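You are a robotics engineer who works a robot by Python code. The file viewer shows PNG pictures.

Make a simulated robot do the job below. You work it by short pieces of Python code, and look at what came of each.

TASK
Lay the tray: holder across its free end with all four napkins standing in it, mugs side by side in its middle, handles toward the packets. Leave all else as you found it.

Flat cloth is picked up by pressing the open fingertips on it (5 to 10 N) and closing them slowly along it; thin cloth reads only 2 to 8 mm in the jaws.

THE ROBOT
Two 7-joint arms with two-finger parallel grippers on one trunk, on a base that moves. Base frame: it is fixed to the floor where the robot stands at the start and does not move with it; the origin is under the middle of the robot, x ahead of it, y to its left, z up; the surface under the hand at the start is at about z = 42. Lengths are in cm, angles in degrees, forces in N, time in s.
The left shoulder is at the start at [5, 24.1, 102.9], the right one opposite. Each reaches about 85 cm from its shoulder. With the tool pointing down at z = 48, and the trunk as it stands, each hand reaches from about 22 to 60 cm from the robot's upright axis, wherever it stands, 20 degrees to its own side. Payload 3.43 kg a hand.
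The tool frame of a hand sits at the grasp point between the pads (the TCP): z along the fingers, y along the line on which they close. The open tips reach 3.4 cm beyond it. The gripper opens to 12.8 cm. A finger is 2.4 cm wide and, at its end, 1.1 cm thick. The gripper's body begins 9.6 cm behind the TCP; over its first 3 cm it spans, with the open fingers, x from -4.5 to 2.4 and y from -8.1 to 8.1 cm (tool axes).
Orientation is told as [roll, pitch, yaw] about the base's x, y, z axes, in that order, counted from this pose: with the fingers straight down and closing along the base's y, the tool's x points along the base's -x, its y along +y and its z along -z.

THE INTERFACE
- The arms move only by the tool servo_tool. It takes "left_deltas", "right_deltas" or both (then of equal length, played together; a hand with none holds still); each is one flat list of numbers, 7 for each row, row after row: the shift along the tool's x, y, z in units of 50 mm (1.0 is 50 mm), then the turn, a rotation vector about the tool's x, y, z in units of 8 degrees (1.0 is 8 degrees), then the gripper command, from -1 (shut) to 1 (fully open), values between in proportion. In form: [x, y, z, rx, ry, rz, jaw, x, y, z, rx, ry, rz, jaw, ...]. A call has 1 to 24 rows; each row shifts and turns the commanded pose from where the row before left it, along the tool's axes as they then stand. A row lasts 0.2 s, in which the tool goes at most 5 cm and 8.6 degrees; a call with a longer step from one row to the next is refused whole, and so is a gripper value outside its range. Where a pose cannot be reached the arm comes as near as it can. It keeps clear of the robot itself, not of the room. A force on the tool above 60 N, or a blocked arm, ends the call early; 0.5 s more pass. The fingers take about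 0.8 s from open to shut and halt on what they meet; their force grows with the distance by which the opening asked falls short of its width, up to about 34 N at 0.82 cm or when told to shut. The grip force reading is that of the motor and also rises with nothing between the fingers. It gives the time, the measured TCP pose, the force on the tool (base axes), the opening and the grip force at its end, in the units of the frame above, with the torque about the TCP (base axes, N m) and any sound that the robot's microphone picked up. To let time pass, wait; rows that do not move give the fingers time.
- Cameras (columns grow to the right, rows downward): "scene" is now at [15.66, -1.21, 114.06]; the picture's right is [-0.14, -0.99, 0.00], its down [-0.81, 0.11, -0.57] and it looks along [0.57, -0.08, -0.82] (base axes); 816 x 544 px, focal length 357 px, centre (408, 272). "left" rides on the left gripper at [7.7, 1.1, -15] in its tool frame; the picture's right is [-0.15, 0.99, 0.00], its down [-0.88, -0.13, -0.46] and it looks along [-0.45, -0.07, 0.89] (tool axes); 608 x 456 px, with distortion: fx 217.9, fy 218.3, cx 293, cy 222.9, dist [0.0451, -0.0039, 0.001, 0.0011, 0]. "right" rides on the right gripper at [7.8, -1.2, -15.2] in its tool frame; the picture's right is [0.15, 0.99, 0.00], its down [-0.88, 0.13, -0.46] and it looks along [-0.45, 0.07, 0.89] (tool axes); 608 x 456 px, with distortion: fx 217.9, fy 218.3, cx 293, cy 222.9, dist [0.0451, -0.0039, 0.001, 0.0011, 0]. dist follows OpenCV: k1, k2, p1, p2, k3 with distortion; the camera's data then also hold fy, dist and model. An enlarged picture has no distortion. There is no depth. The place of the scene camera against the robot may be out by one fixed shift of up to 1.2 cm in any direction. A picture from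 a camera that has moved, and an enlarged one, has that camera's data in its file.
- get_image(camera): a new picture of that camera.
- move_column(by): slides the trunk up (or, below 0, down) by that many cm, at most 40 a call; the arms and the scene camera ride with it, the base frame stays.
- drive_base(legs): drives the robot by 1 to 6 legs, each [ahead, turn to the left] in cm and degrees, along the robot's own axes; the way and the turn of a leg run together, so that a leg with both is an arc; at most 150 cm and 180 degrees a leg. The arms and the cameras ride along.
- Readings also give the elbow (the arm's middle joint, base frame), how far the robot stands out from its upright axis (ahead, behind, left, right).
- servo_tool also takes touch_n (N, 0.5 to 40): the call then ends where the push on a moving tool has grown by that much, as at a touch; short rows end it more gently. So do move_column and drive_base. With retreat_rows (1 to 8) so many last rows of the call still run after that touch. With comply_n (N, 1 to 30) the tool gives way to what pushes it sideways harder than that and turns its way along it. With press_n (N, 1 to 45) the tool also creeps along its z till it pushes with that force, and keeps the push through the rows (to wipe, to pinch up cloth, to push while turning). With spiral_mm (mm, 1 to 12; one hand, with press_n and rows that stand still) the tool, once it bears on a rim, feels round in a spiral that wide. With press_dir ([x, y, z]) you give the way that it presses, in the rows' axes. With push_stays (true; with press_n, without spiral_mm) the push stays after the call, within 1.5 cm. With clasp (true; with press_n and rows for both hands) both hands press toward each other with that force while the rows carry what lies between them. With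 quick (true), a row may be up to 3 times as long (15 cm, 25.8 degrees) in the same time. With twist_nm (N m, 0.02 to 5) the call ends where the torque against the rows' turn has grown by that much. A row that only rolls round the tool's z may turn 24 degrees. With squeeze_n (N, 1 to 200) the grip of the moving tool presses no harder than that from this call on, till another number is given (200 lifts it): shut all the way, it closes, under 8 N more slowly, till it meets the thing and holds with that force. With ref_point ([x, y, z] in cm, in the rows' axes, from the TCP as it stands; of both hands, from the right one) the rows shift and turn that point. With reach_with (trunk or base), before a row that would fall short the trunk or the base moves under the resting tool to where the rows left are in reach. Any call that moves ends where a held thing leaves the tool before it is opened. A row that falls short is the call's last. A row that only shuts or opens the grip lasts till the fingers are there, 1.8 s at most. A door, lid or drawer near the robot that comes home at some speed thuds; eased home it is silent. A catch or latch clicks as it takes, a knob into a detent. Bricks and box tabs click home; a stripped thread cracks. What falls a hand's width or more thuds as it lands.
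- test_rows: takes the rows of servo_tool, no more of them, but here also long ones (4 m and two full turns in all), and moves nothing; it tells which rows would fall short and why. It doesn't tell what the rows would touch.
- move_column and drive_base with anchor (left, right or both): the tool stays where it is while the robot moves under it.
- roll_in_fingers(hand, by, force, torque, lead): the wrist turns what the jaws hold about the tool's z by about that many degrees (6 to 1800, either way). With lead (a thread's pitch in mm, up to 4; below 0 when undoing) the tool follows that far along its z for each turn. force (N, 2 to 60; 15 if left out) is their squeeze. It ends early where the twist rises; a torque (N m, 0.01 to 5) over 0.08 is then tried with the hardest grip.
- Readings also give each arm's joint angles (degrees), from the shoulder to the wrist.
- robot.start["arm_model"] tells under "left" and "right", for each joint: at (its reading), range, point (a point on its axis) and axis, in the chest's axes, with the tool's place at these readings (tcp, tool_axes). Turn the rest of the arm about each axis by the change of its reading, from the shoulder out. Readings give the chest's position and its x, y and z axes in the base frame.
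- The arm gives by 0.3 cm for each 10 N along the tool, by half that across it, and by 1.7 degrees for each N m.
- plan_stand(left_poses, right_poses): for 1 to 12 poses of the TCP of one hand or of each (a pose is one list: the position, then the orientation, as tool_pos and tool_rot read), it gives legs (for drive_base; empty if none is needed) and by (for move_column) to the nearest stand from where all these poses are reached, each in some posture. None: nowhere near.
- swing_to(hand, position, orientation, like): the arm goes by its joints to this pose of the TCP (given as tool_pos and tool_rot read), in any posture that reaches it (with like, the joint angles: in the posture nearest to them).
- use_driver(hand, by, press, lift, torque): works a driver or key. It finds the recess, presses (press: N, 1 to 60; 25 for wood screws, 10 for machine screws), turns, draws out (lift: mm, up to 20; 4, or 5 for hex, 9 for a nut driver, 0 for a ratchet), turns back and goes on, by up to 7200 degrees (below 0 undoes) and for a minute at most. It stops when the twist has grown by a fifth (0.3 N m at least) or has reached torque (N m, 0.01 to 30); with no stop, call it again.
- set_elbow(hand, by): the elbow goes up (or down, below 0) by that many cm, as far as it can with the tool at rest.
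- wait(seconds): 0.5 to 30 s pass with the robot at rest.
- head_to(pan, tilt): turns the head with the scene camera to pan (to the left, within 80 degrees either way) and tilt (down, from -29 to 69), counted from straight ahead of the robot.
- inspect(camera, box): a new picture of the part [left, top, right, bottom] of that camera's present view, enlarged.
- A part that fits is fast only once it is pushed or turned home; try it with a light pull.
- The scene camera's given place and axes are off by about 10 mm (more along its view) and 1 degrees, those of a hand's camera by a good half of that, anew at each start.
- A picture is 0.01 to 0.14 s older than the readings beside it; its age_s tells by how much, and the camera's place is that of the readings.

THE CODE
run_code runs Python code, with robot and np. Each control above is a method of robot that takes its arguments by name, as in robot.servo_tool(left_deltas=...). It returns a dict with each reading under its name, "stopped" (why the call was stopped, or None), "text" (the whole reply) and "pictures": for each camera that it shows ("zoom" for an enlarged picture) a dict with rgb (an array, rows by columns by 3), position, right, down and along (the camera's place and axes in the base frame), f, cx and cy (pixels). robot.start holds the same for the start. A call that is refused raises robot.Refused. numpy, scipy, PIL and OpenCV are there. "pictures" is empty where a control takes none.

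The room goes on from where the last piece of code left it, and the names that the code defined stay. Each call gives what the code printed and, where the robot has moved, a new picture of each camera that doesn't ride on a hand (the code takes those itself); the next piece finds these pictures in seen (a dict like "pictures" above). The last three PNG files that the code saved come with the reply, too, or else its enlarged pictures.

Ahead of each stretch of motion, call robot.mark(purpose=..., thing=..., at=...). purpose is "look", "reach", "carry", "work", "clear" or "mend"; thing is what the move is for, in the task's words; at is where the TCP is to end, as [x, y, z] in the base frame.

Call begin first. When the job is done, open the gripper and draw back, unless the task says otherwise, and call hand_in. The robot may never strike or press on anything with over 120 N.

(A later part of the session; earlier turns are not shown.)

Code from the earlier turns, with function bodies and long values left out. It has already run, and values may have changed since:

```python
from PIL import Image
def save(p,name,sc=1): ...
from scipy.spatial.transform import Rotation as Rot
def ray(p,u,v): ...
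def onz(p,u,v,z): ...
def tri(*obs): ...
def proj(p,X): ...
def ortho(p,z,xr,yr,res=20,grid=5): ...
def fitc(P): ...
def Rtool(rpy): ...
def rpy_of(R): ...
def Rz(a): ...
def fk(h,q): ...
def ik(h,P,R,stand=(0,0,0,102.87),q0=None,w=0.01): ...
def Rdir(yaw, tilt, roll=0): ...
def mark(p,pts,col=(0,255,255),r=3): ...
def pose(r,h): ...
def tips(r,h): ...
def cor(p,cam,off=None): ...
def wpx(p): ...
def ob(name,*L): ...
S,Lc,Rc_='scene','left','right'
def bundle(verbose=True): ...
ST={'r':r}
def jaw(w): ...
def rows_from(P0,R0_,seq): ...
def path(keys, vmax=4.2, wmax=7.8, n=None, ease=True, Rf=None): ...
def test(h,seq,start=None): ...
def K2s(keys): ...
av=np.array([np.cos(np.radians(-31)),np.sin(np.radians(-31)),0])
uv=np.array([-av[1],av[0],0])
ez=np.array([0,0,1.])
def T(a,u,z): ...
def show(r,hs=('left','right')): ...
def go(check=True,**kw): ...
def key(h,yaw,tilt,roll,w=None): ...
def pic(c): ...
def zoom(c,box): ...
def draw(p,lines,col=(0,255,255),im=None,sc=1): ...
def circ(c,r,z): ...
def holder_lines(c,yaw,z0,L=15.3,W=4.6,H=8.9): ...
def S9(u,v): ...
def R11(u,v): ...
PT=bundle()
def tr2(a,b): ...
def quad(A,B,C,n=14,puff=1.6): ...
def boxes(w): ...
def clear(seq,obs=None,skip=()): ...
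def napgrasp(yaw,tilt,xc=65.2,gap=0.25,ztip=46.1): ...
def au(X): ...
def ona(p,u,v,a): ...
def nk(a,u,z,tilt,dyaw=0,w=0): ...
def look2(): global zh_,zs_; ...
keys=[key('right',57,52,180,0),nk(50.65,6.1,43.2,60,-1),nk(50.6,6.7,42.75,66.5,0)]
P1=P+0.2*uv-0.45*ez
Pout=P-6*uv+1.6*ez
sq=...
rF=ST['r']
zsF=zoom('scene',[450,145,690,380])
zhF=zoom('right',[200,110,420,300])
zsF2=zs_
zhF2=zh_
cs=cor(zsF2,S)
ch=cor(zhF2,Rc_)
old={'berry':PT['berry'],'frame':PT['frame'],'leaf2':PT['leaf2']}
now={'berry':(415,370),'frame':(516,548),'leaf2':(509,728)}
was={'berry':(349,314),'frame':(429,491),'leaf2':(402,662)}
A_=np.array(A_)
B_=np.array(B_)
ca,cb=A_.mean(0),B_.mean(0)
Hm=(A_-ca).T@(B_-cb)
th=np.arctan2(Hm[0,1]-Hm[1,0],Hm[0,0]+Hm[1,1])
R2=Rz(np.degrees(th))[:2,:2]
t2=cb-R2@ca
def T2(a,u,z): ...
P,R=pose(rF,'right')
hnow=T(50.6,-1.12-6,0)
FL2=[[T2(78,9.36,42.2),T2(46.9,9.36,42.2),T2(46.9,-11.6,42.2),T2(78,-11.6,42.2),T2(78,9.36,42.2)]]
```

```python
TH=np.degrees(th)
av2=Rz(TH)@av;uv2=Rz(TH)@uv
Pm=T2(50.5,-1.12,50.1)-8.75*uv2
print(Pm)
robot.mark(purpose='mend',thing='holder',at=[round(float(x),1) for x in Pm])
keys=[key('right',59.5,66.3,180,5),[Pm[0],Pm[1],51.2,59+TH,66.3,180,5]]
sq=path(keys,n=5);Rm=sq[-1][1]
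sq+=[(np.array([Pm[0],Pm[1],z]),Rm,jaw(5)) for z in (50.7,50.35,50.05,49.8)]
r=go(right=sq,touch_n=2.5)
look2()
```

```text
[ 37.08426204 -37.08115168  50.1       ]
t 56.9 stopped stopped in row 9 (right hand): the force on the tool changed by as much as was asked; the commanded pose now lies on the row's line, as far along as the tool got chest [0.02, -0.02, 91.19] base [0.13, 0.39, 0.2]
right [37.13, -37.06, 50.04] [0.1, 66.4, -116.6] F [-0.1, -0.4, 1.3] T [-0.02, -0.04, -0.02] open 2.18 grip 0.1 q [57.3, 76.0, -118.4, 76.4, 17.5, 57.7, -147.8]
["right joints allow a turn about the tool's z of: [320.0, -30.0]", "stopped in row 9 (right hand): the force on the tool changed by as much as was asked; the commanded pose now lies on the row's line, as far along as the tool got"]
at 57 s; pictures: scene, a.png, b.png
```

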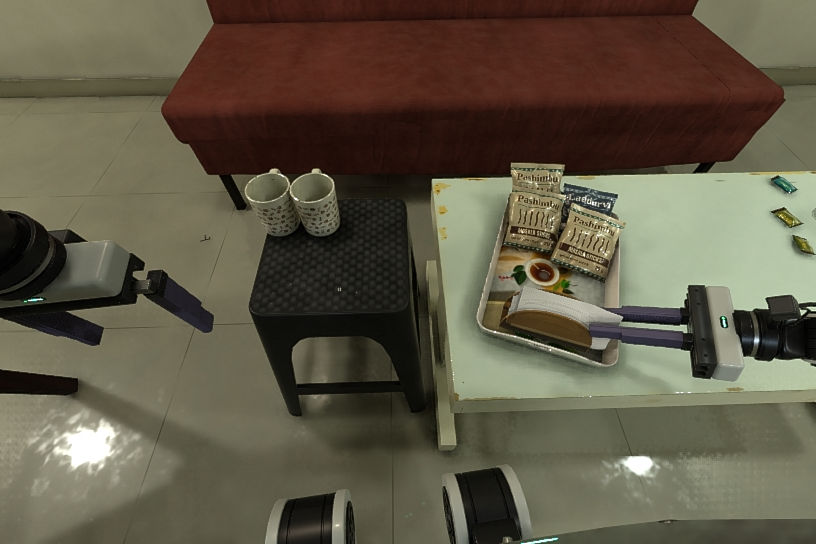

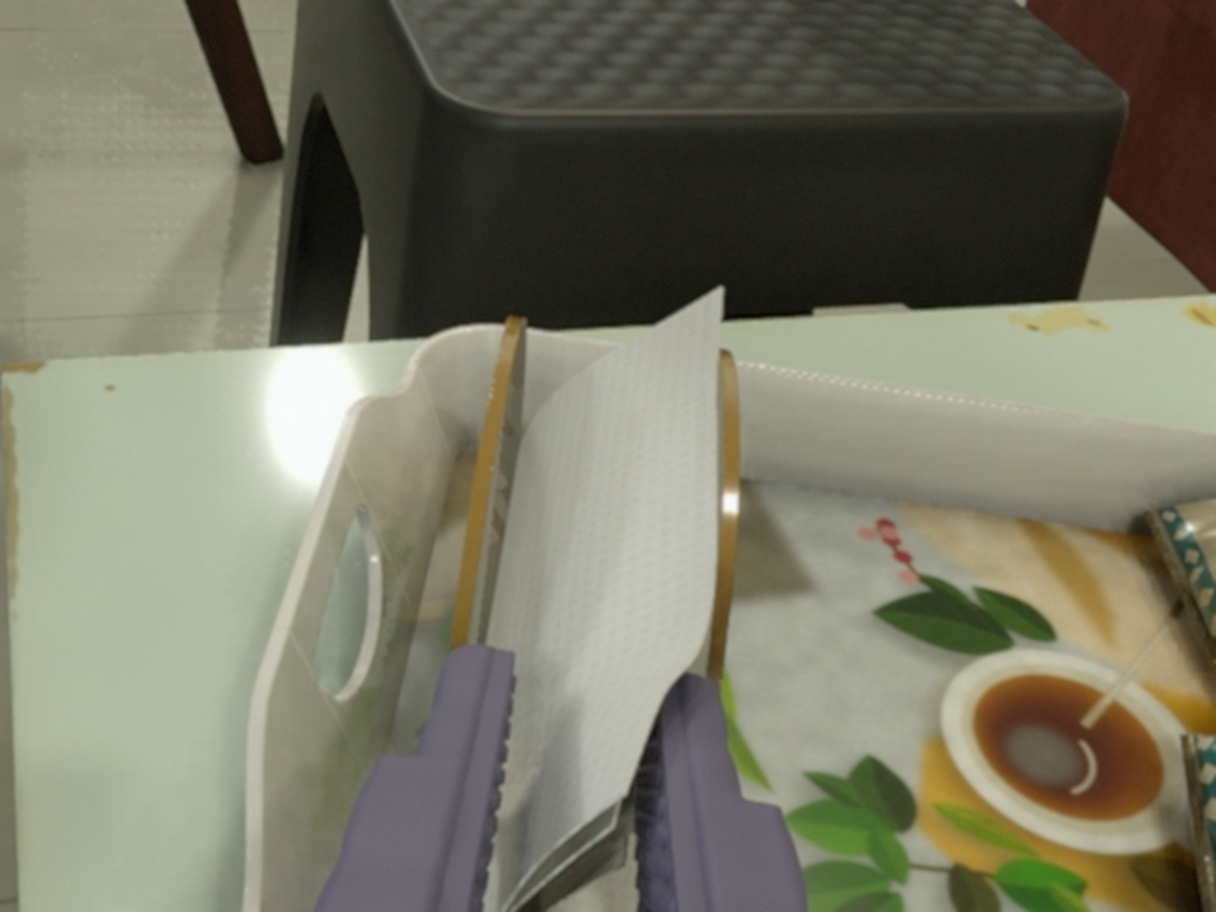

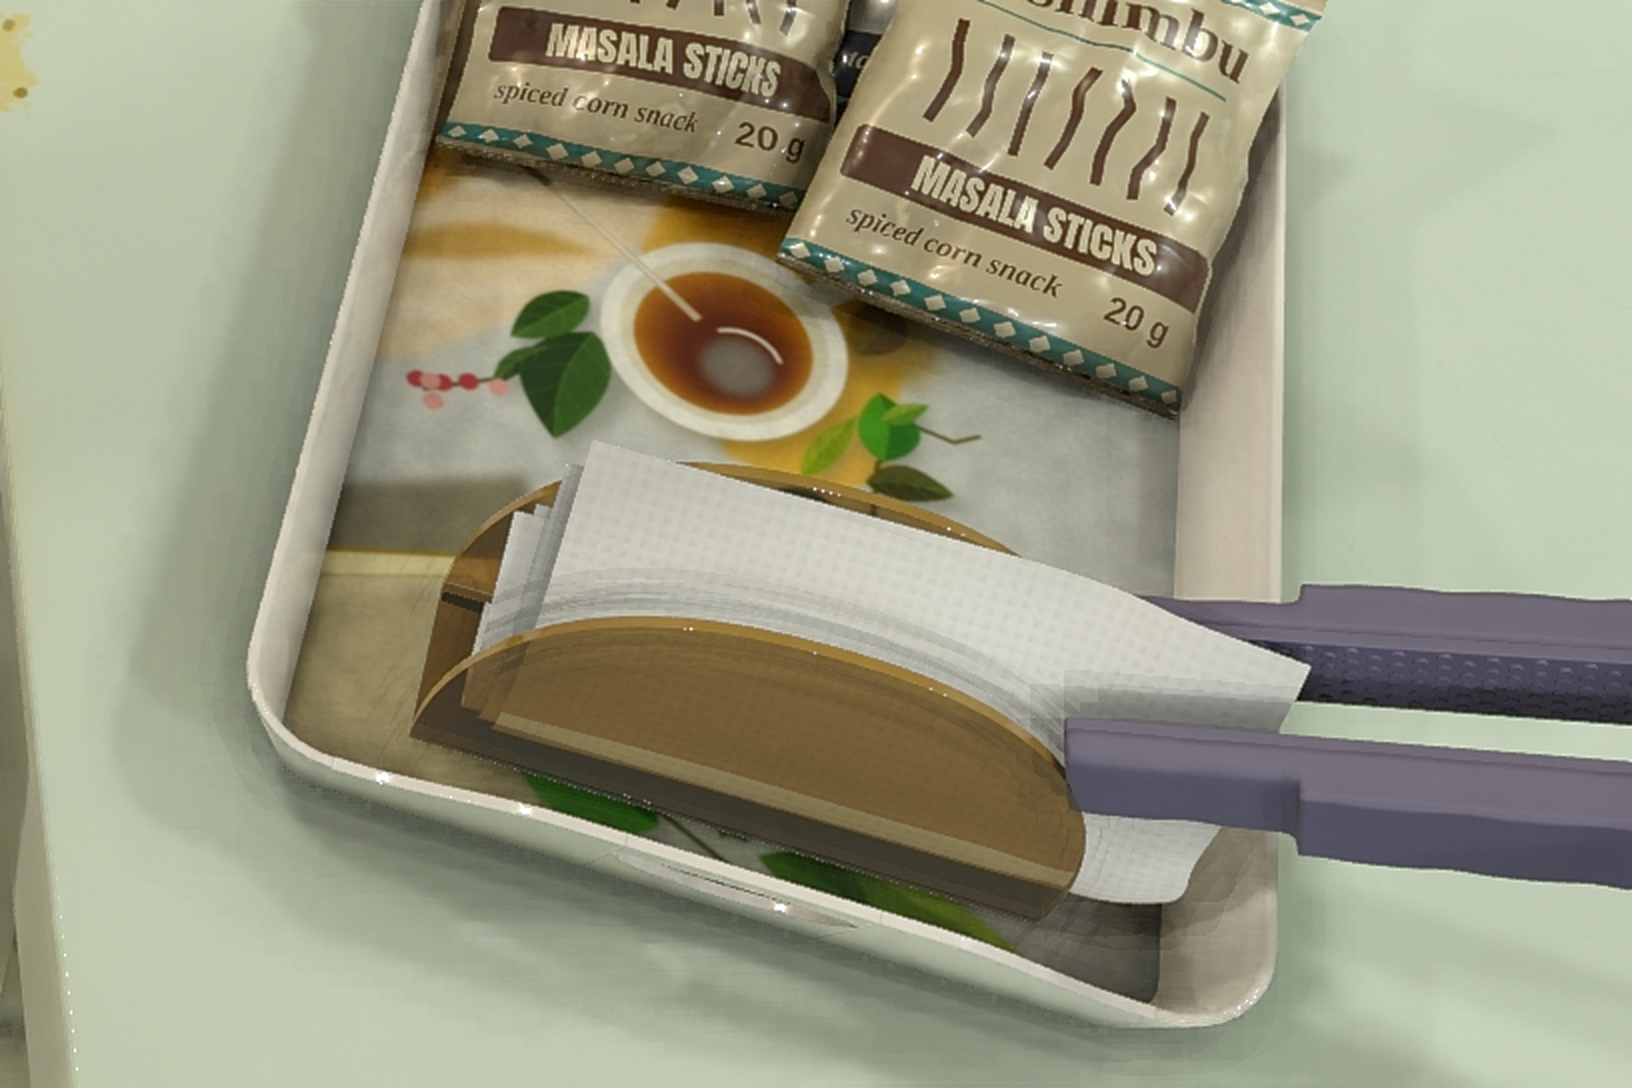

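```python
cs=cor(zs_,S);ch=cor(zh_,Rc_)
HC=T2(50.5,-1.12,42.1)
def hl(X): d=X-HC;return np.array([d@av2,d@uv2,d[2]]).round(2)
def ona2(p,u,v,a):
    o,d=ray(p,u,v);return o+d*(a-(o-HC)@av2)/(d@av2)
print('tcp',hl(pose(ST['r'],'right')[0]))
print('n1 TR',[ (hl(X),e) for X,e in [tri((cs,655,332.5),(ch,308.5,401.5))]])
print('n1 TL',[ (hl(X),e) for X,e in [tri((cs,296.5,220),(ch,361,143))]])
print('holder corners',hl(onz(cs,205,368,42.2)),hl(onz(cs,522,460,42.2)))
print('near wall outline',[hl(ona2(cs,u/2,v/2,-2.2))[1:].tolist() for u,v in [(690,620),(820,650),(930,690),(1020,735),(1065,780),(1083,830),(1075,880),(600,622),(500,645),(440,690)]])
for n,px,aa in [('n1 BR',(1185,900),(-1,0)),('n1 BL',(497,722),(-2,-1.5)),('n4 BL',(462,705),(-1.5,-1)),('n4 TL',(515,513),(1.5,2))]:
    print(n,[hl(ona2(cs,px[0]/2,px[1]/2,a)).tolist() for a in aa])
zh2=zoom('right',[235,170,345,300]);Image.fromarray((255*(zh2['rgb']/255)**0.7).astype(np.uint8)).resize((1216,912),Image.LANCZOS).save('a.png')
```

```text
tcp [ 0.03 -8.71  7.94]
n1 TR [(array([ 0.48, -9.49,  9.54]), [0.1, 0.1])]
n1 TL [(array([2.07, 5.8 , 8.55]), [0.01, 0.01])]
holder corners [-2.1   7.51  0.1 ] [-1.98 -7.83  0.1 ]
near wall outline [[3.13, 8.86], [0.41, 9.12], [-2.03, 8.78], [-4.21, 8.04], [-5.65, 6.78], [-6.77, 4.96], [-7.5, 2.72], [4.8, 7.78], [6.55, 5.64], [7.35, 2.88]]
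n1 BR [[-1.0, -10.56, 1.22], [0.0, -11.27, -0.48]]
n1 BL [[-2.0, 5.75, 1.83], [-1.5, 5.63, 0.97]]
n4 BL [[-1.5, 6.57, 1.28], [-1.0, 6.47, 0.43]]
n4 TL [[1.5, 6.81, 5.65], [2.0, 6.72, 4.92]]
at 59 s; pictures: a.png
```

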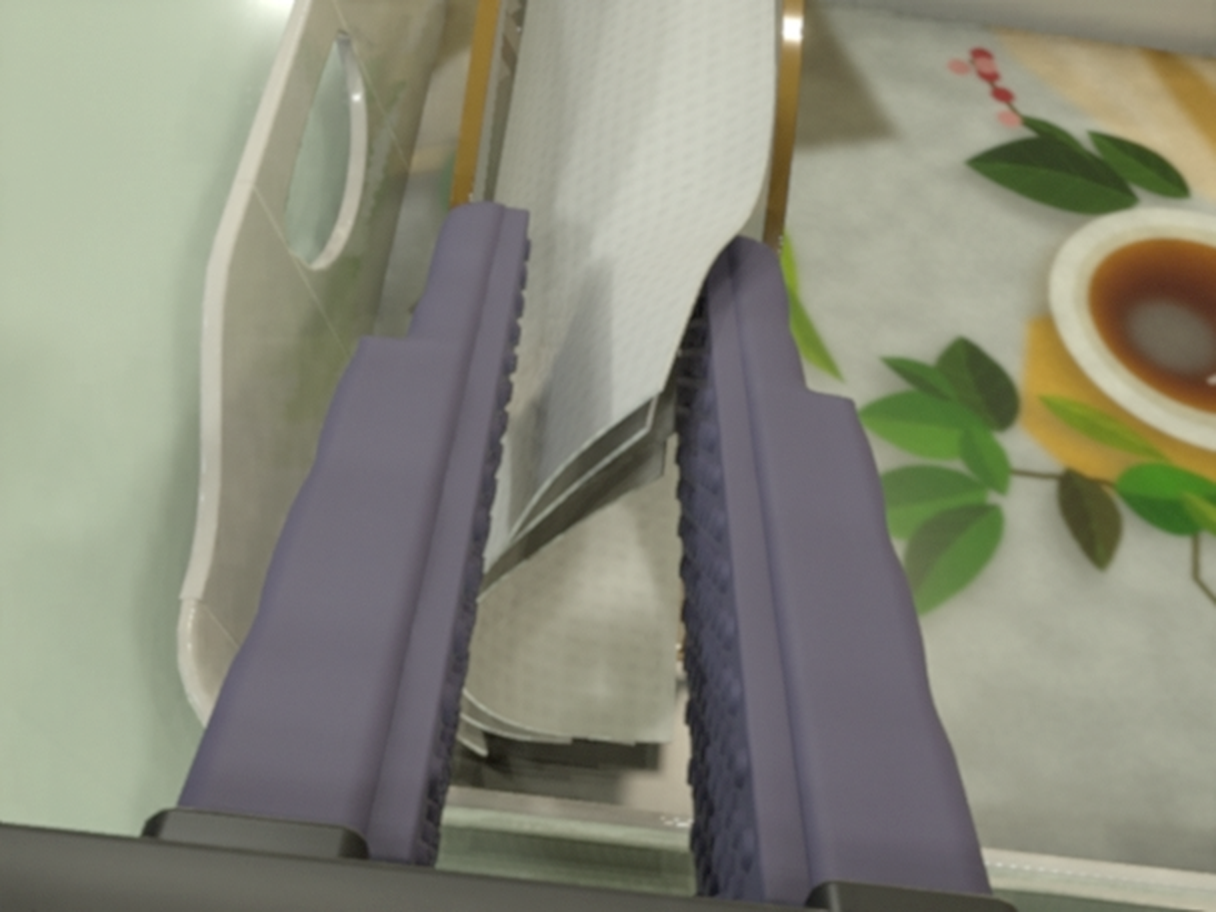

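```python
c2=cor(zh2,Rc_)
def onu2(p,u,v,uu):
    o,d=ray(p,u,v);return o+d*(uu-(o-HC)@uv2)/(d@uv2)
for n,px in [('n1 TR',(660,395)),('n2',(650,420)),('n3',(675,432)),('n4',(662,475)),('fold',(480,600)),('low a',(465,690)),('n4 BR',(670,742)),('n3 BR',(570,742)),('n2 BR',(487,752))]:
    print(n,[hl(onu2(c2,px[0]/2,px[1]/2,uu)).tolist() for uu in (-9.3,-9.9,-10.5)])
zh3=zoom('right',[262,215,322,285]);zs3=zoom('scene',[495,275,575,345]);zs4=zoom('scene',[560,295,640,365])
Image.fromarray((255*(zh3['rgb']/255)**0.7).astype(np.uint8)).resize((1216,912),Image.LANCZOS).save('a.png')
Image.fromarray((255*(zs3['rgb']/255)**0.7).astype(np.uint8)).resize((1224,816),Image.LANCZOS).save('b.png')
Image.fromarray((255*(zs4['rgb']/255)**0.7).astype(np.uint8)).resize((1224,816),Image.LANCZOS).save('c.png')
```

```text
n1 TR [[0.49, -9.3, 9.23], [0.41, -9.9, 9.97], [0.33, -10.5, 10.71]]
n2 [[0.45, -9.3, 8.77], [0.37, -9.9, 9.54], [0.29, -10.5, 10.3]]
n3 [[0.76, -9.3, 8.61], [0.66, -9.9, 9.39], [0.56, -10.5, 10.16]]
n4 [[0.73, -9.3, 7.77], [0.64, -9.9, 8.59], [0.54, -10.5, 9.41]]
fold [[-1.22, -9.3, 4.48], [-1.2, -9.9, 5.49], [-1.19, -10.5, 6.5]]
low a [[-1.29, -9.3, 1.93], [-1.27, -9.9, 3.08], [-1.25, -10.5, 4.24]]
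n4 BR [[1.86, -9.3, 1.03], [1.7, -9.9, 2.23], [1.54, -10.5, 3.44]]
n3 BR [[0.37, -9.3, 0.65], [0.3, -9.9, 1.88], [0.22, -10.5, 3.1]]
n2 BR [[-0.86, -9.3, -0.01], [-0.86, -9.9, 1.25], [-0.87, -10.5, 2.52]]
at 61 s; pictures: a.png, b.png, c.png
```

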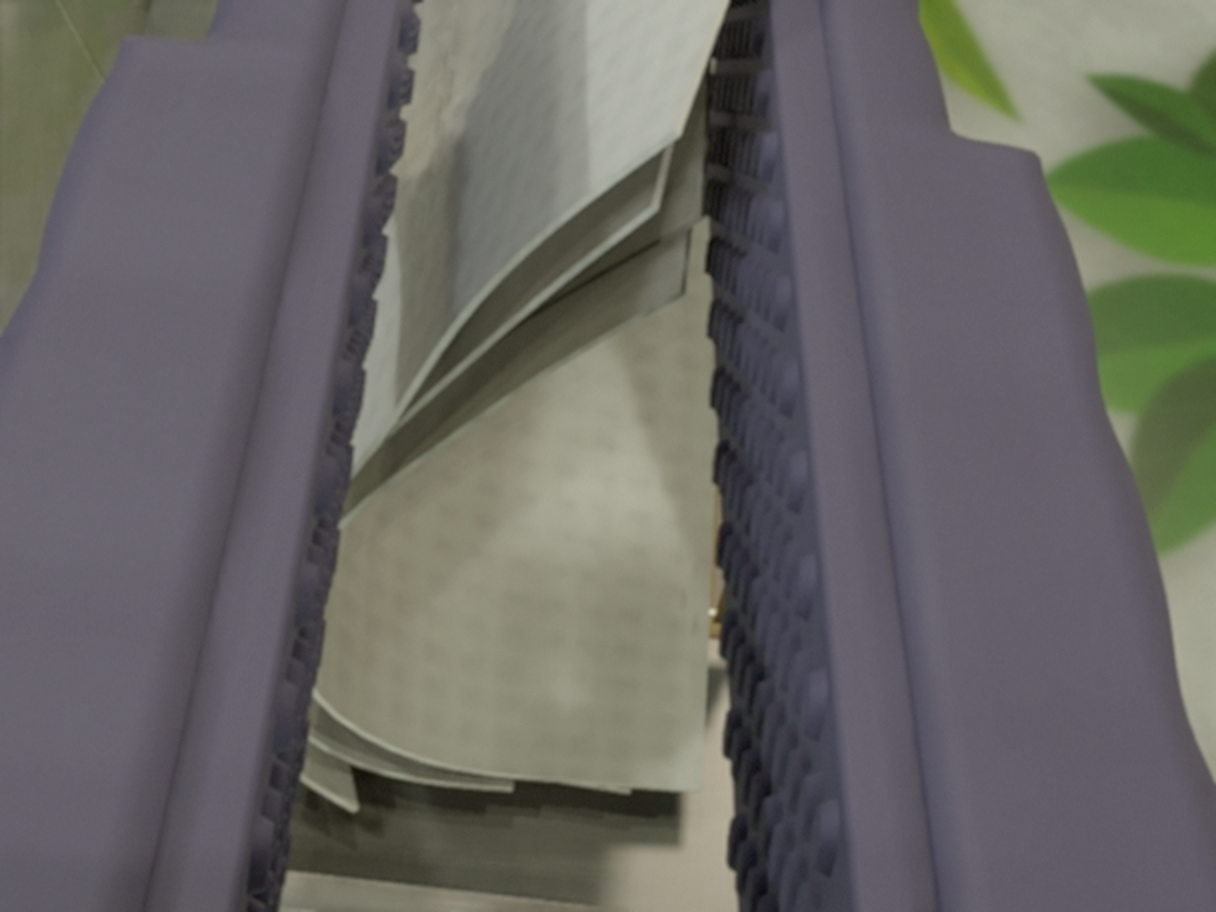

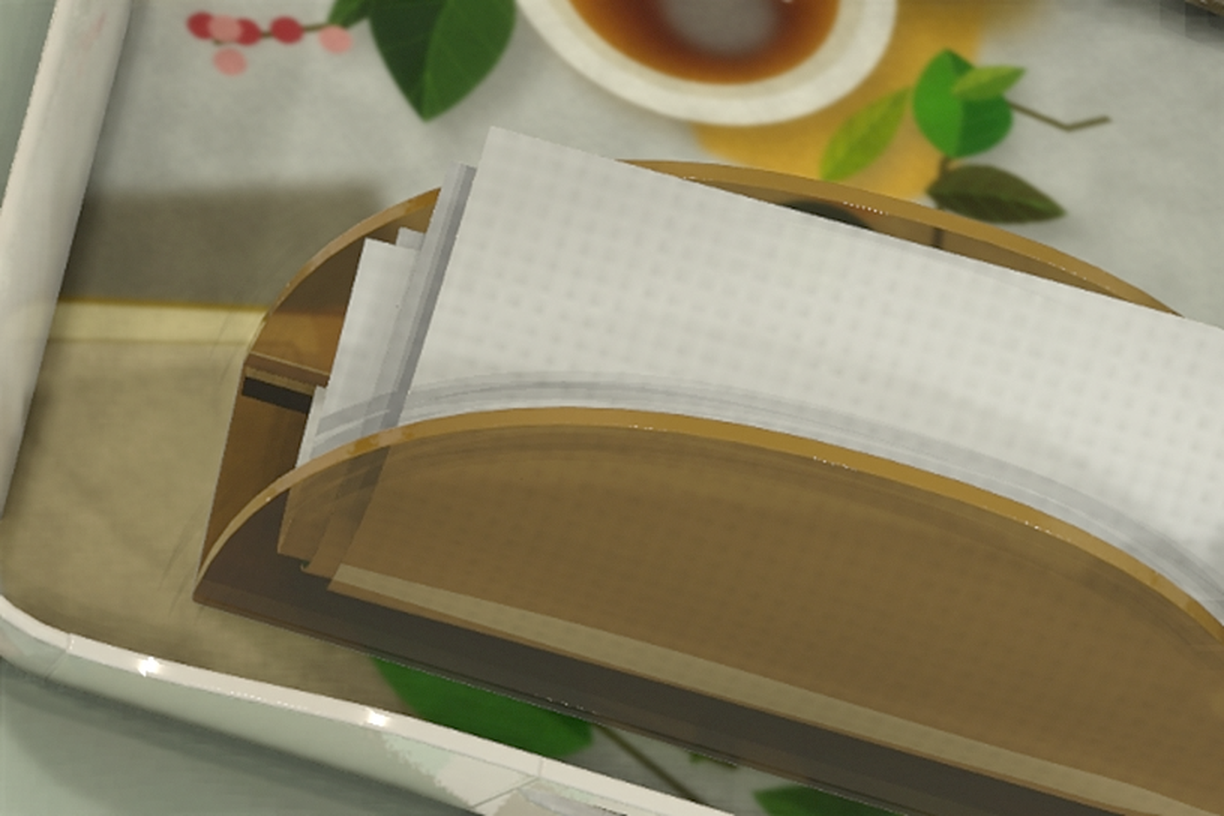

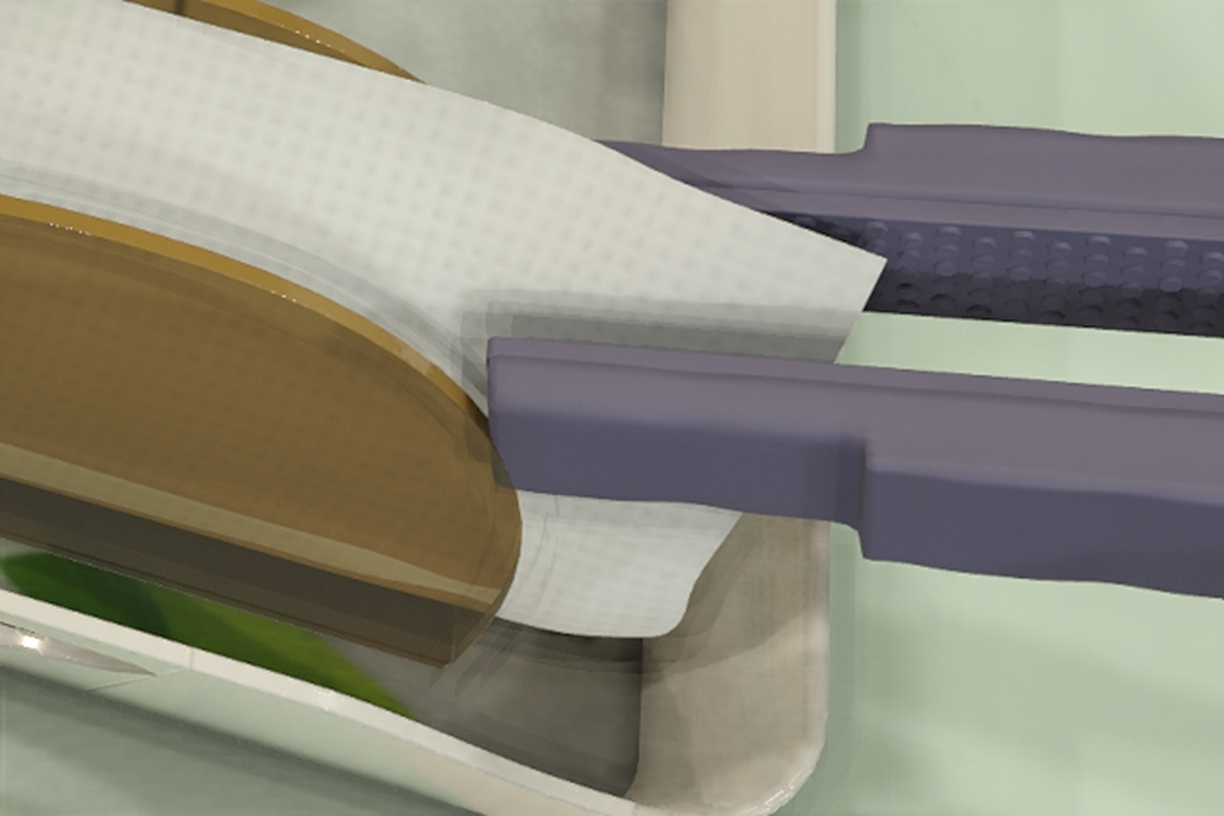

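```python
YH=59+TH
def Rl(k): return Rot.from_rotvec(np.radians(k[5])*uv2).as_matrix()@Rdir(k[3],k[4],180)
def HL(a,u,z): return HC+a*av2+u*uv2+z*ez
robot.mark(purpose='mend',thing='napkins',at=[round(float(x),1) for x in HL(-1,-7.5,18)])
P,R=pose(ST['r'],'right')
r=go(right=[(P,R,jaw(1.5)),(P,R,-1)],squeeze_n=18,check=False)
keys=[list(P)+[YH,66.4,0,0],list(HL(-0.2,-8.6,11.5))+[YH,62,-3,0],list(HL(-1.3,-7.6,18))+[YH,46,-9,0]]
sq=path(keys,vmax=1.5,wmax=3.5,Rf=Rl);print(len(sq))
r=go(right=sq)
def look3():
    global zh_,zs_
    zh_=zoom('right',[225,95,365,275]);zs_=zoom('scene',[470,240,660,375])
    Image.fromarray((255*(zh_['rgb']/255)**0.7).astype(np.uint8)).resize((1216,912),Image.LANCZOS).save('a.png')
    Image.fromarray((255*(zs_['rgb']/255)**0.7).astype(np.uint8)).resize((1632,1088),Image.LANCZOS).save('b.png')
look3()
```

```text
t 62.1 stopped None chest [0.02, -0.02, 91.19] base [0.13, 0.39, 0.2]
right [37.11, -37.07, 50.03] [0.2, 66.5, -116.5] F [-0.4, -0.7, -0.4] T [-0.05, -0.04, 0.0] open 0.43 grip 18.4 q [57.2, 76.0, -118.4, 76.4, 17.6, 57.8, -147.9]
["right joints allow a turn about the tool's z of: [320.0, -30.0]"]
10
t 64.5 stopped None chest [0.01, -0.01, 91.19] base [0.13, 0.39, 0.2]
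right [36.5, -35.8, 60.06] [12.6, 45.2, -107.5] F [0.3, 0.0, 0.5] T [-0.01, 0.0, -0.01] open 0.43 grip 18.6 q [67.2, 100.1, -100.3, 113.9, -43.3, 32.5, -93.5]
["right joints allow a turn about the tool's z of: [350.0, -80.0]"]
at 65 s; pictures: scene, a.png, b.png
```

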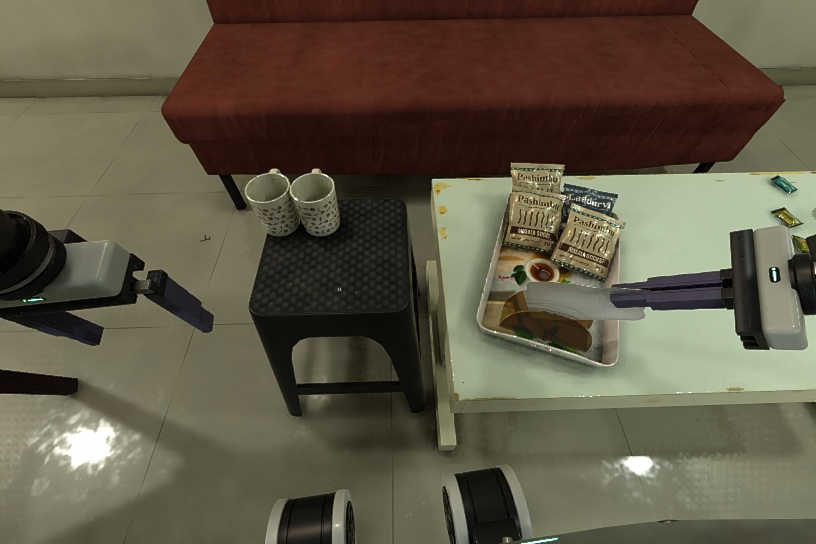

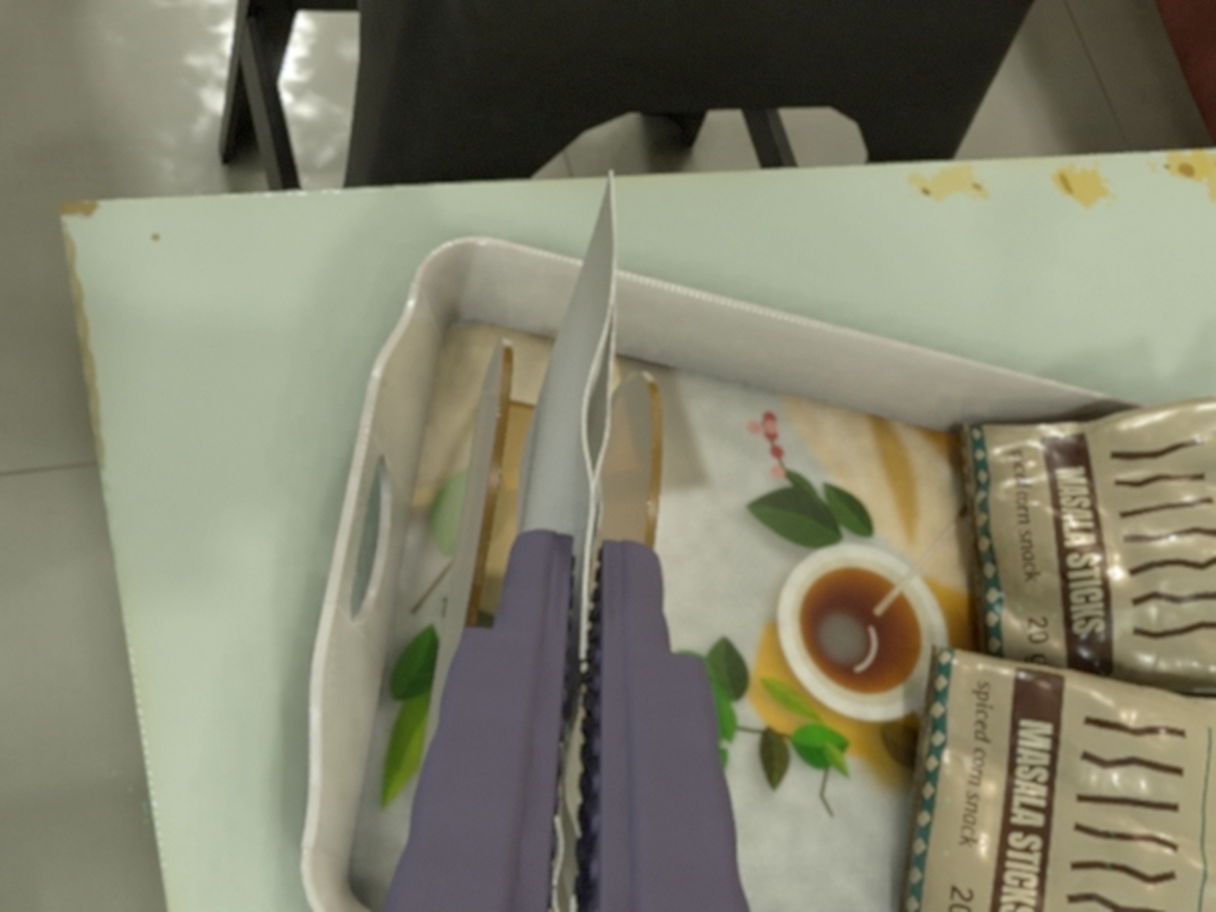

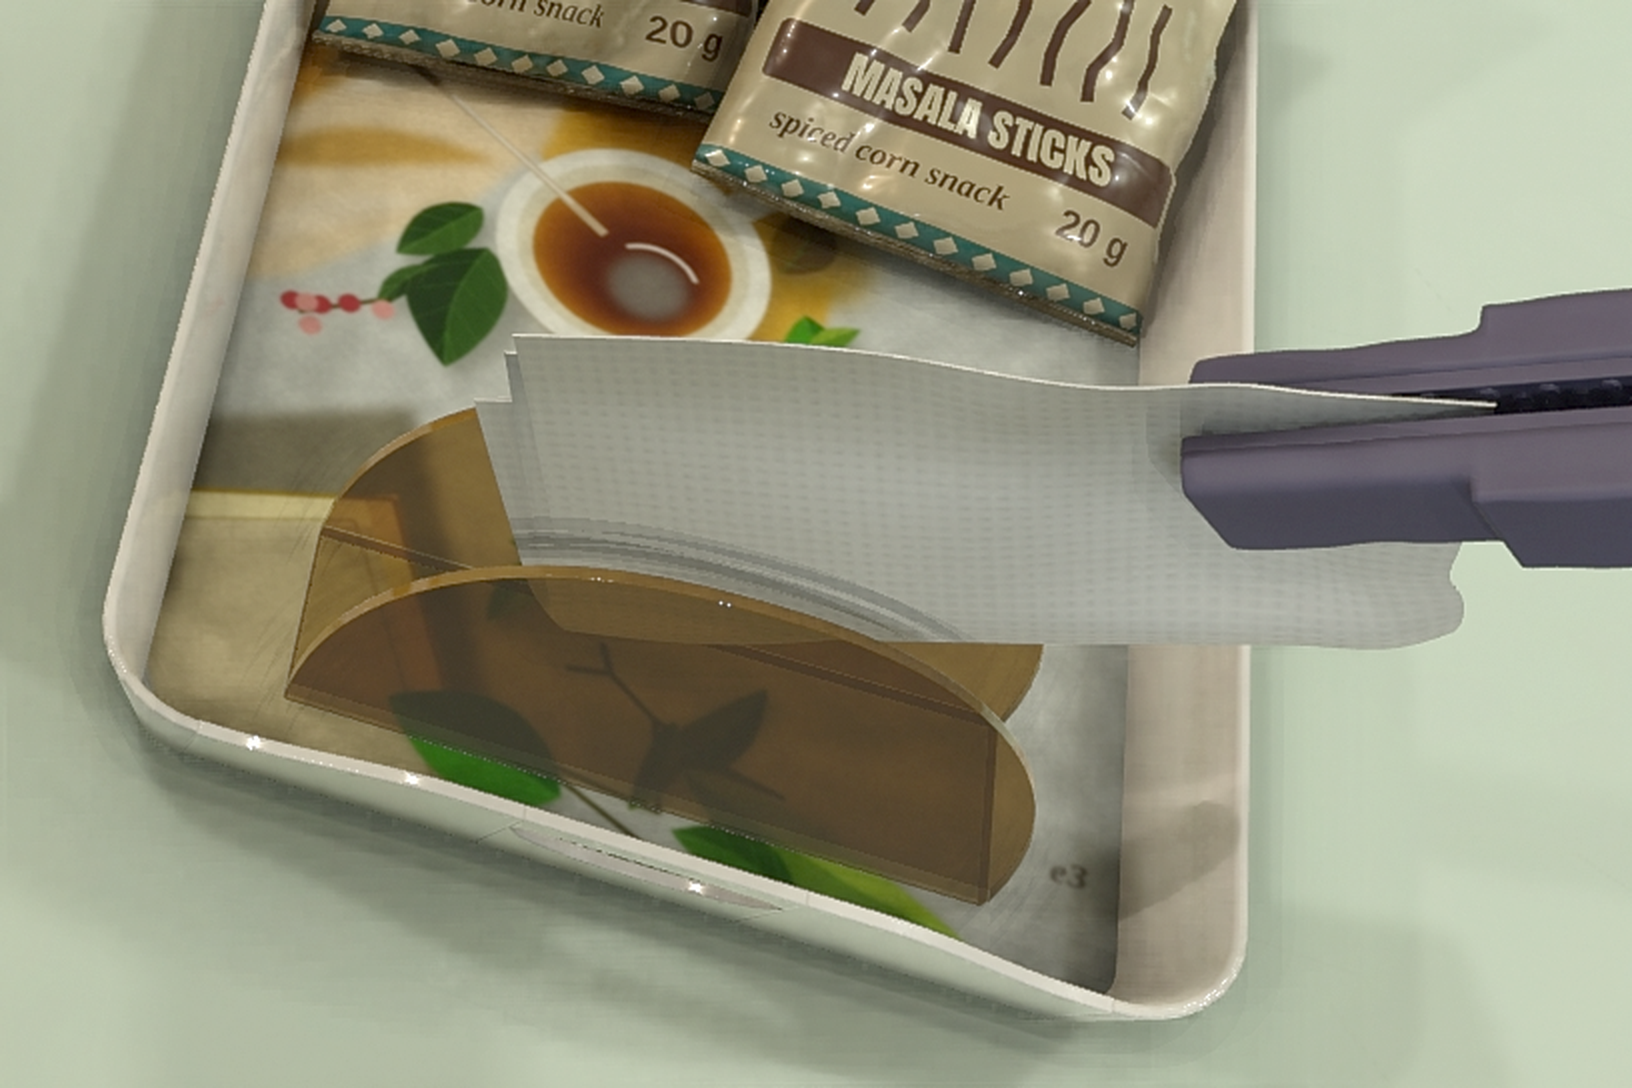

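```python
old_s=zs_
def big(p,name,g=0.7,sc=2): 
    im=Image.fromarray((255*(p['rgb']/255)**g).astype(np.uint8));im.resize((int(im.width*sc),int(im.height*sc)),Image.LANCZOS).save(name)
zh4=zoom('right',[255,120,335,210]);zh5=zoom('right',[255,215,325,295]);zs5=zoom('scene',[470,240,660,375])
big(zh4,'a.png');big(zh5,'b.png',0.5);big(zs5,'c.png')
cs=cor(old_s,S);ch=cor(zh_,Rc_)
print('n1 TL',[(hl(X),e) for X,e in [tri((cs,256.5,168.5),(ch,305.5,86))]])
print('n1 TR',[(hl(X),e) for X,e in [tri((cs,748,202),(ch,292,328))]])
for n,px,aa in [('BL sil',(565,632),(-1.5,-1,0)),('mid sil',(900,643),(-2,-1.5,-1)),('BR sil',(1400,645),(-2,-1.5,-1)),('n4 TL',(475,402),(0.5,1)),('n2 TL',(505,352),(0.5,1))]:
    print(n,[hl(ona2(cs,px[0]/2,px[1]/2,a)).tolist() for a in aa])
```

```text
n1 TL [(array([-1.  ,  6.26, 13.81]), [0.04, 0.04])]
n1 TR [(array([-1.59, -7.93, 19.76]), [0.01, 0.01])]
BL sil [[-1.5, 2.74, 5.11], [-1.0, 2.58, 4.31], [0.0, 2.25, 2.71]]
mid sil [[-2.0, -2.68, 8.93], [-1.5, -2.93, 8.18], [-1.0, -3.18, 7.42]]
BR sil [[-2.0, -9.68, 13.25], [-1.5, -10.04, 12.56], [-1.0, -10.39, 11.87]]
n4 TL [[0.5, 6.06, 9.45], [1.0, 5.95, 8.76]]
n2 TL [[0.5, 5.97, 11.36], [1.0, 5.86, 10.69]]
at 65 s; pictures: a.png, b.png, c.png
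```

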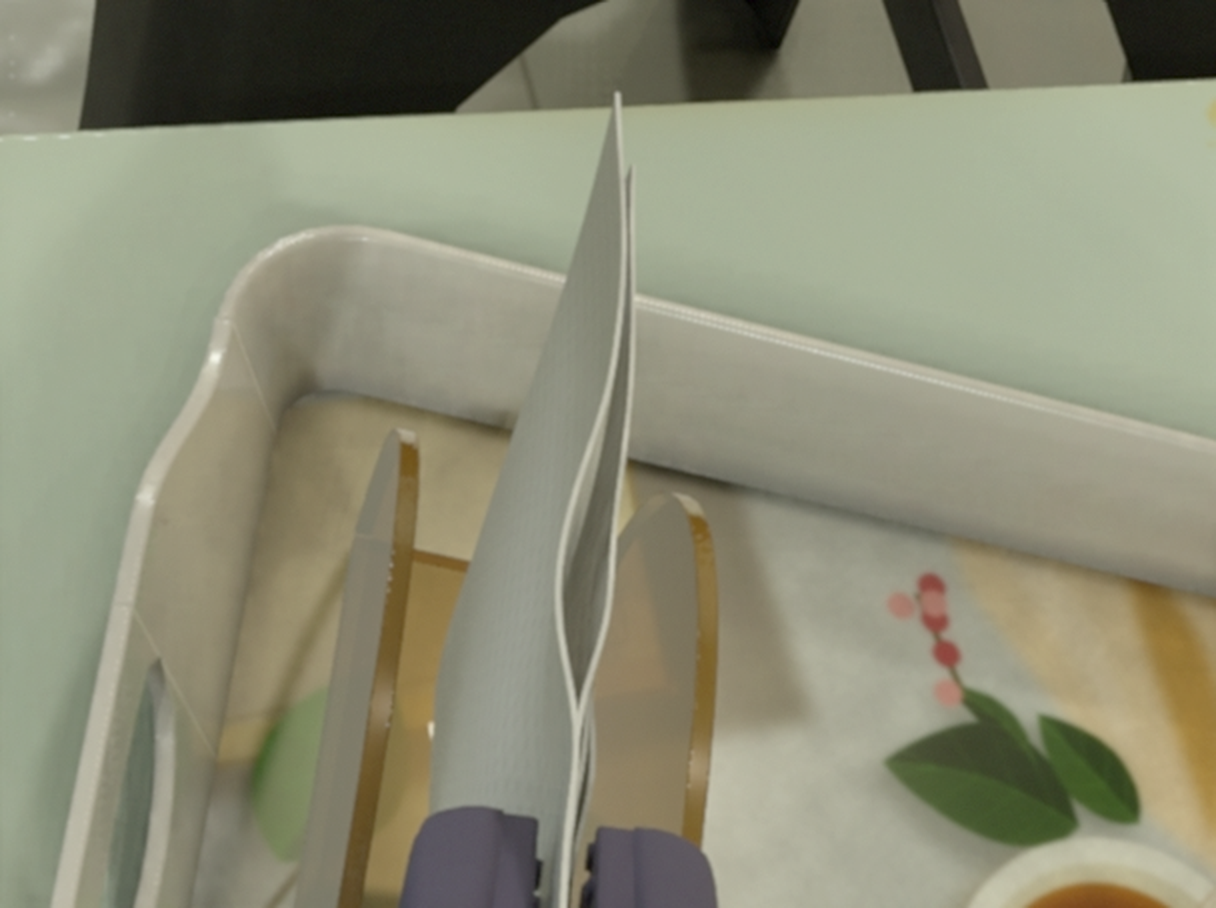

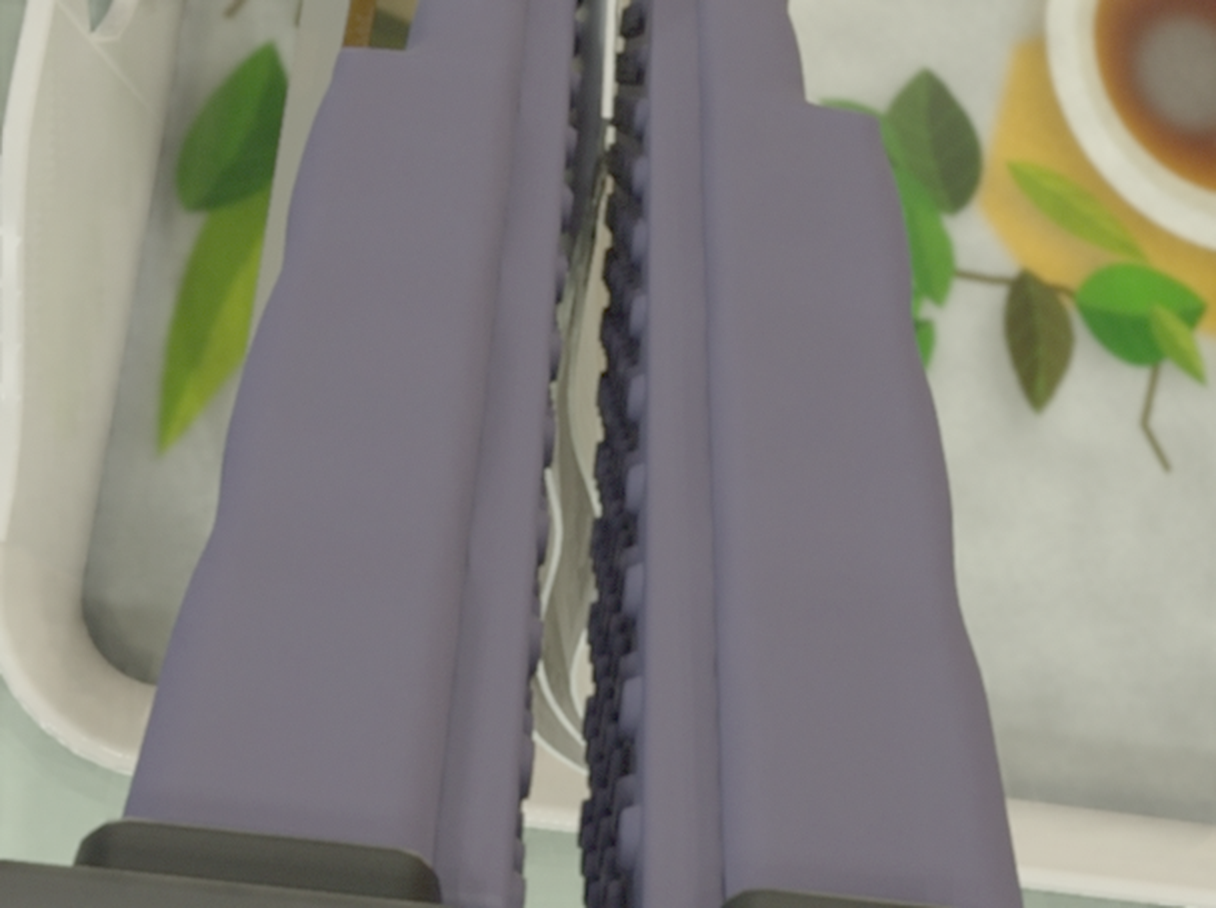

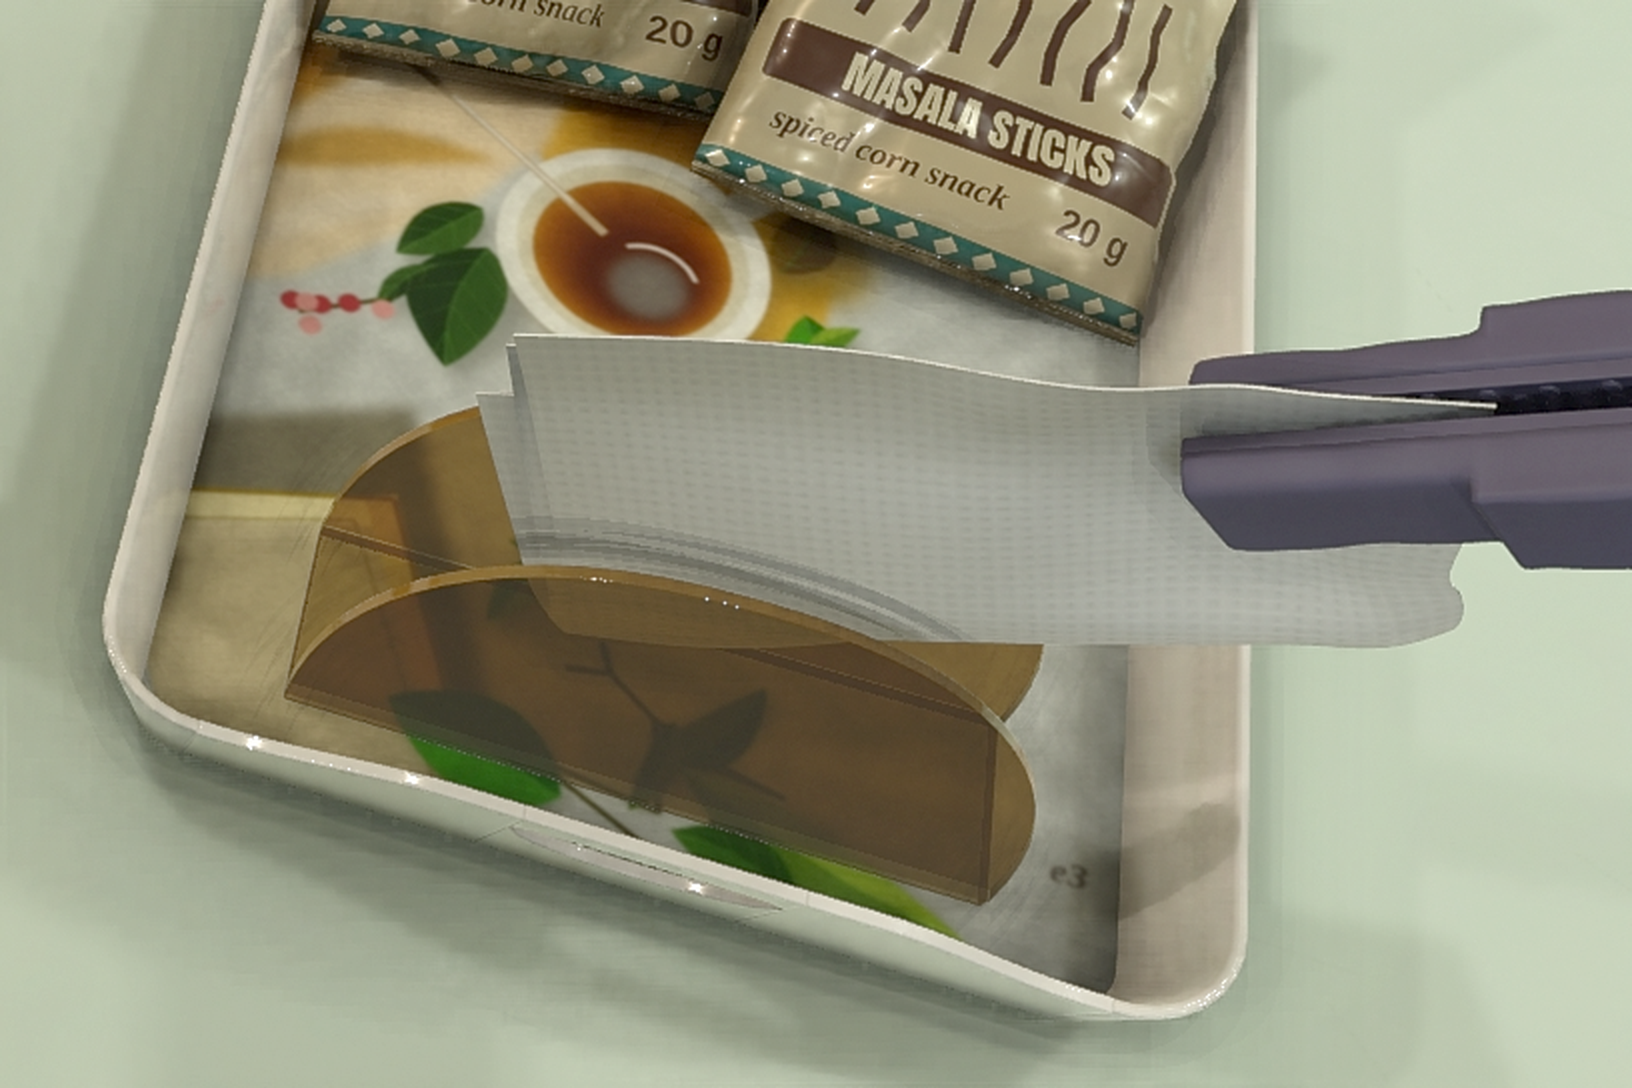

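```python
r=robot.wait(seconds=4);ST['r']=r
zh6=zoom('right',[255,120,335,210]);zs6b=zoom('scene',[470,240,660,375])
big(zh6,'a.png');big(zs6b,'c.png')
print(np.abs(zs6b['rgb'].astype(int)-zs5['rgb']).mean())
```

```text
1.1869488297770088
at 69 s; pictures: scene, a.png, c.png
```

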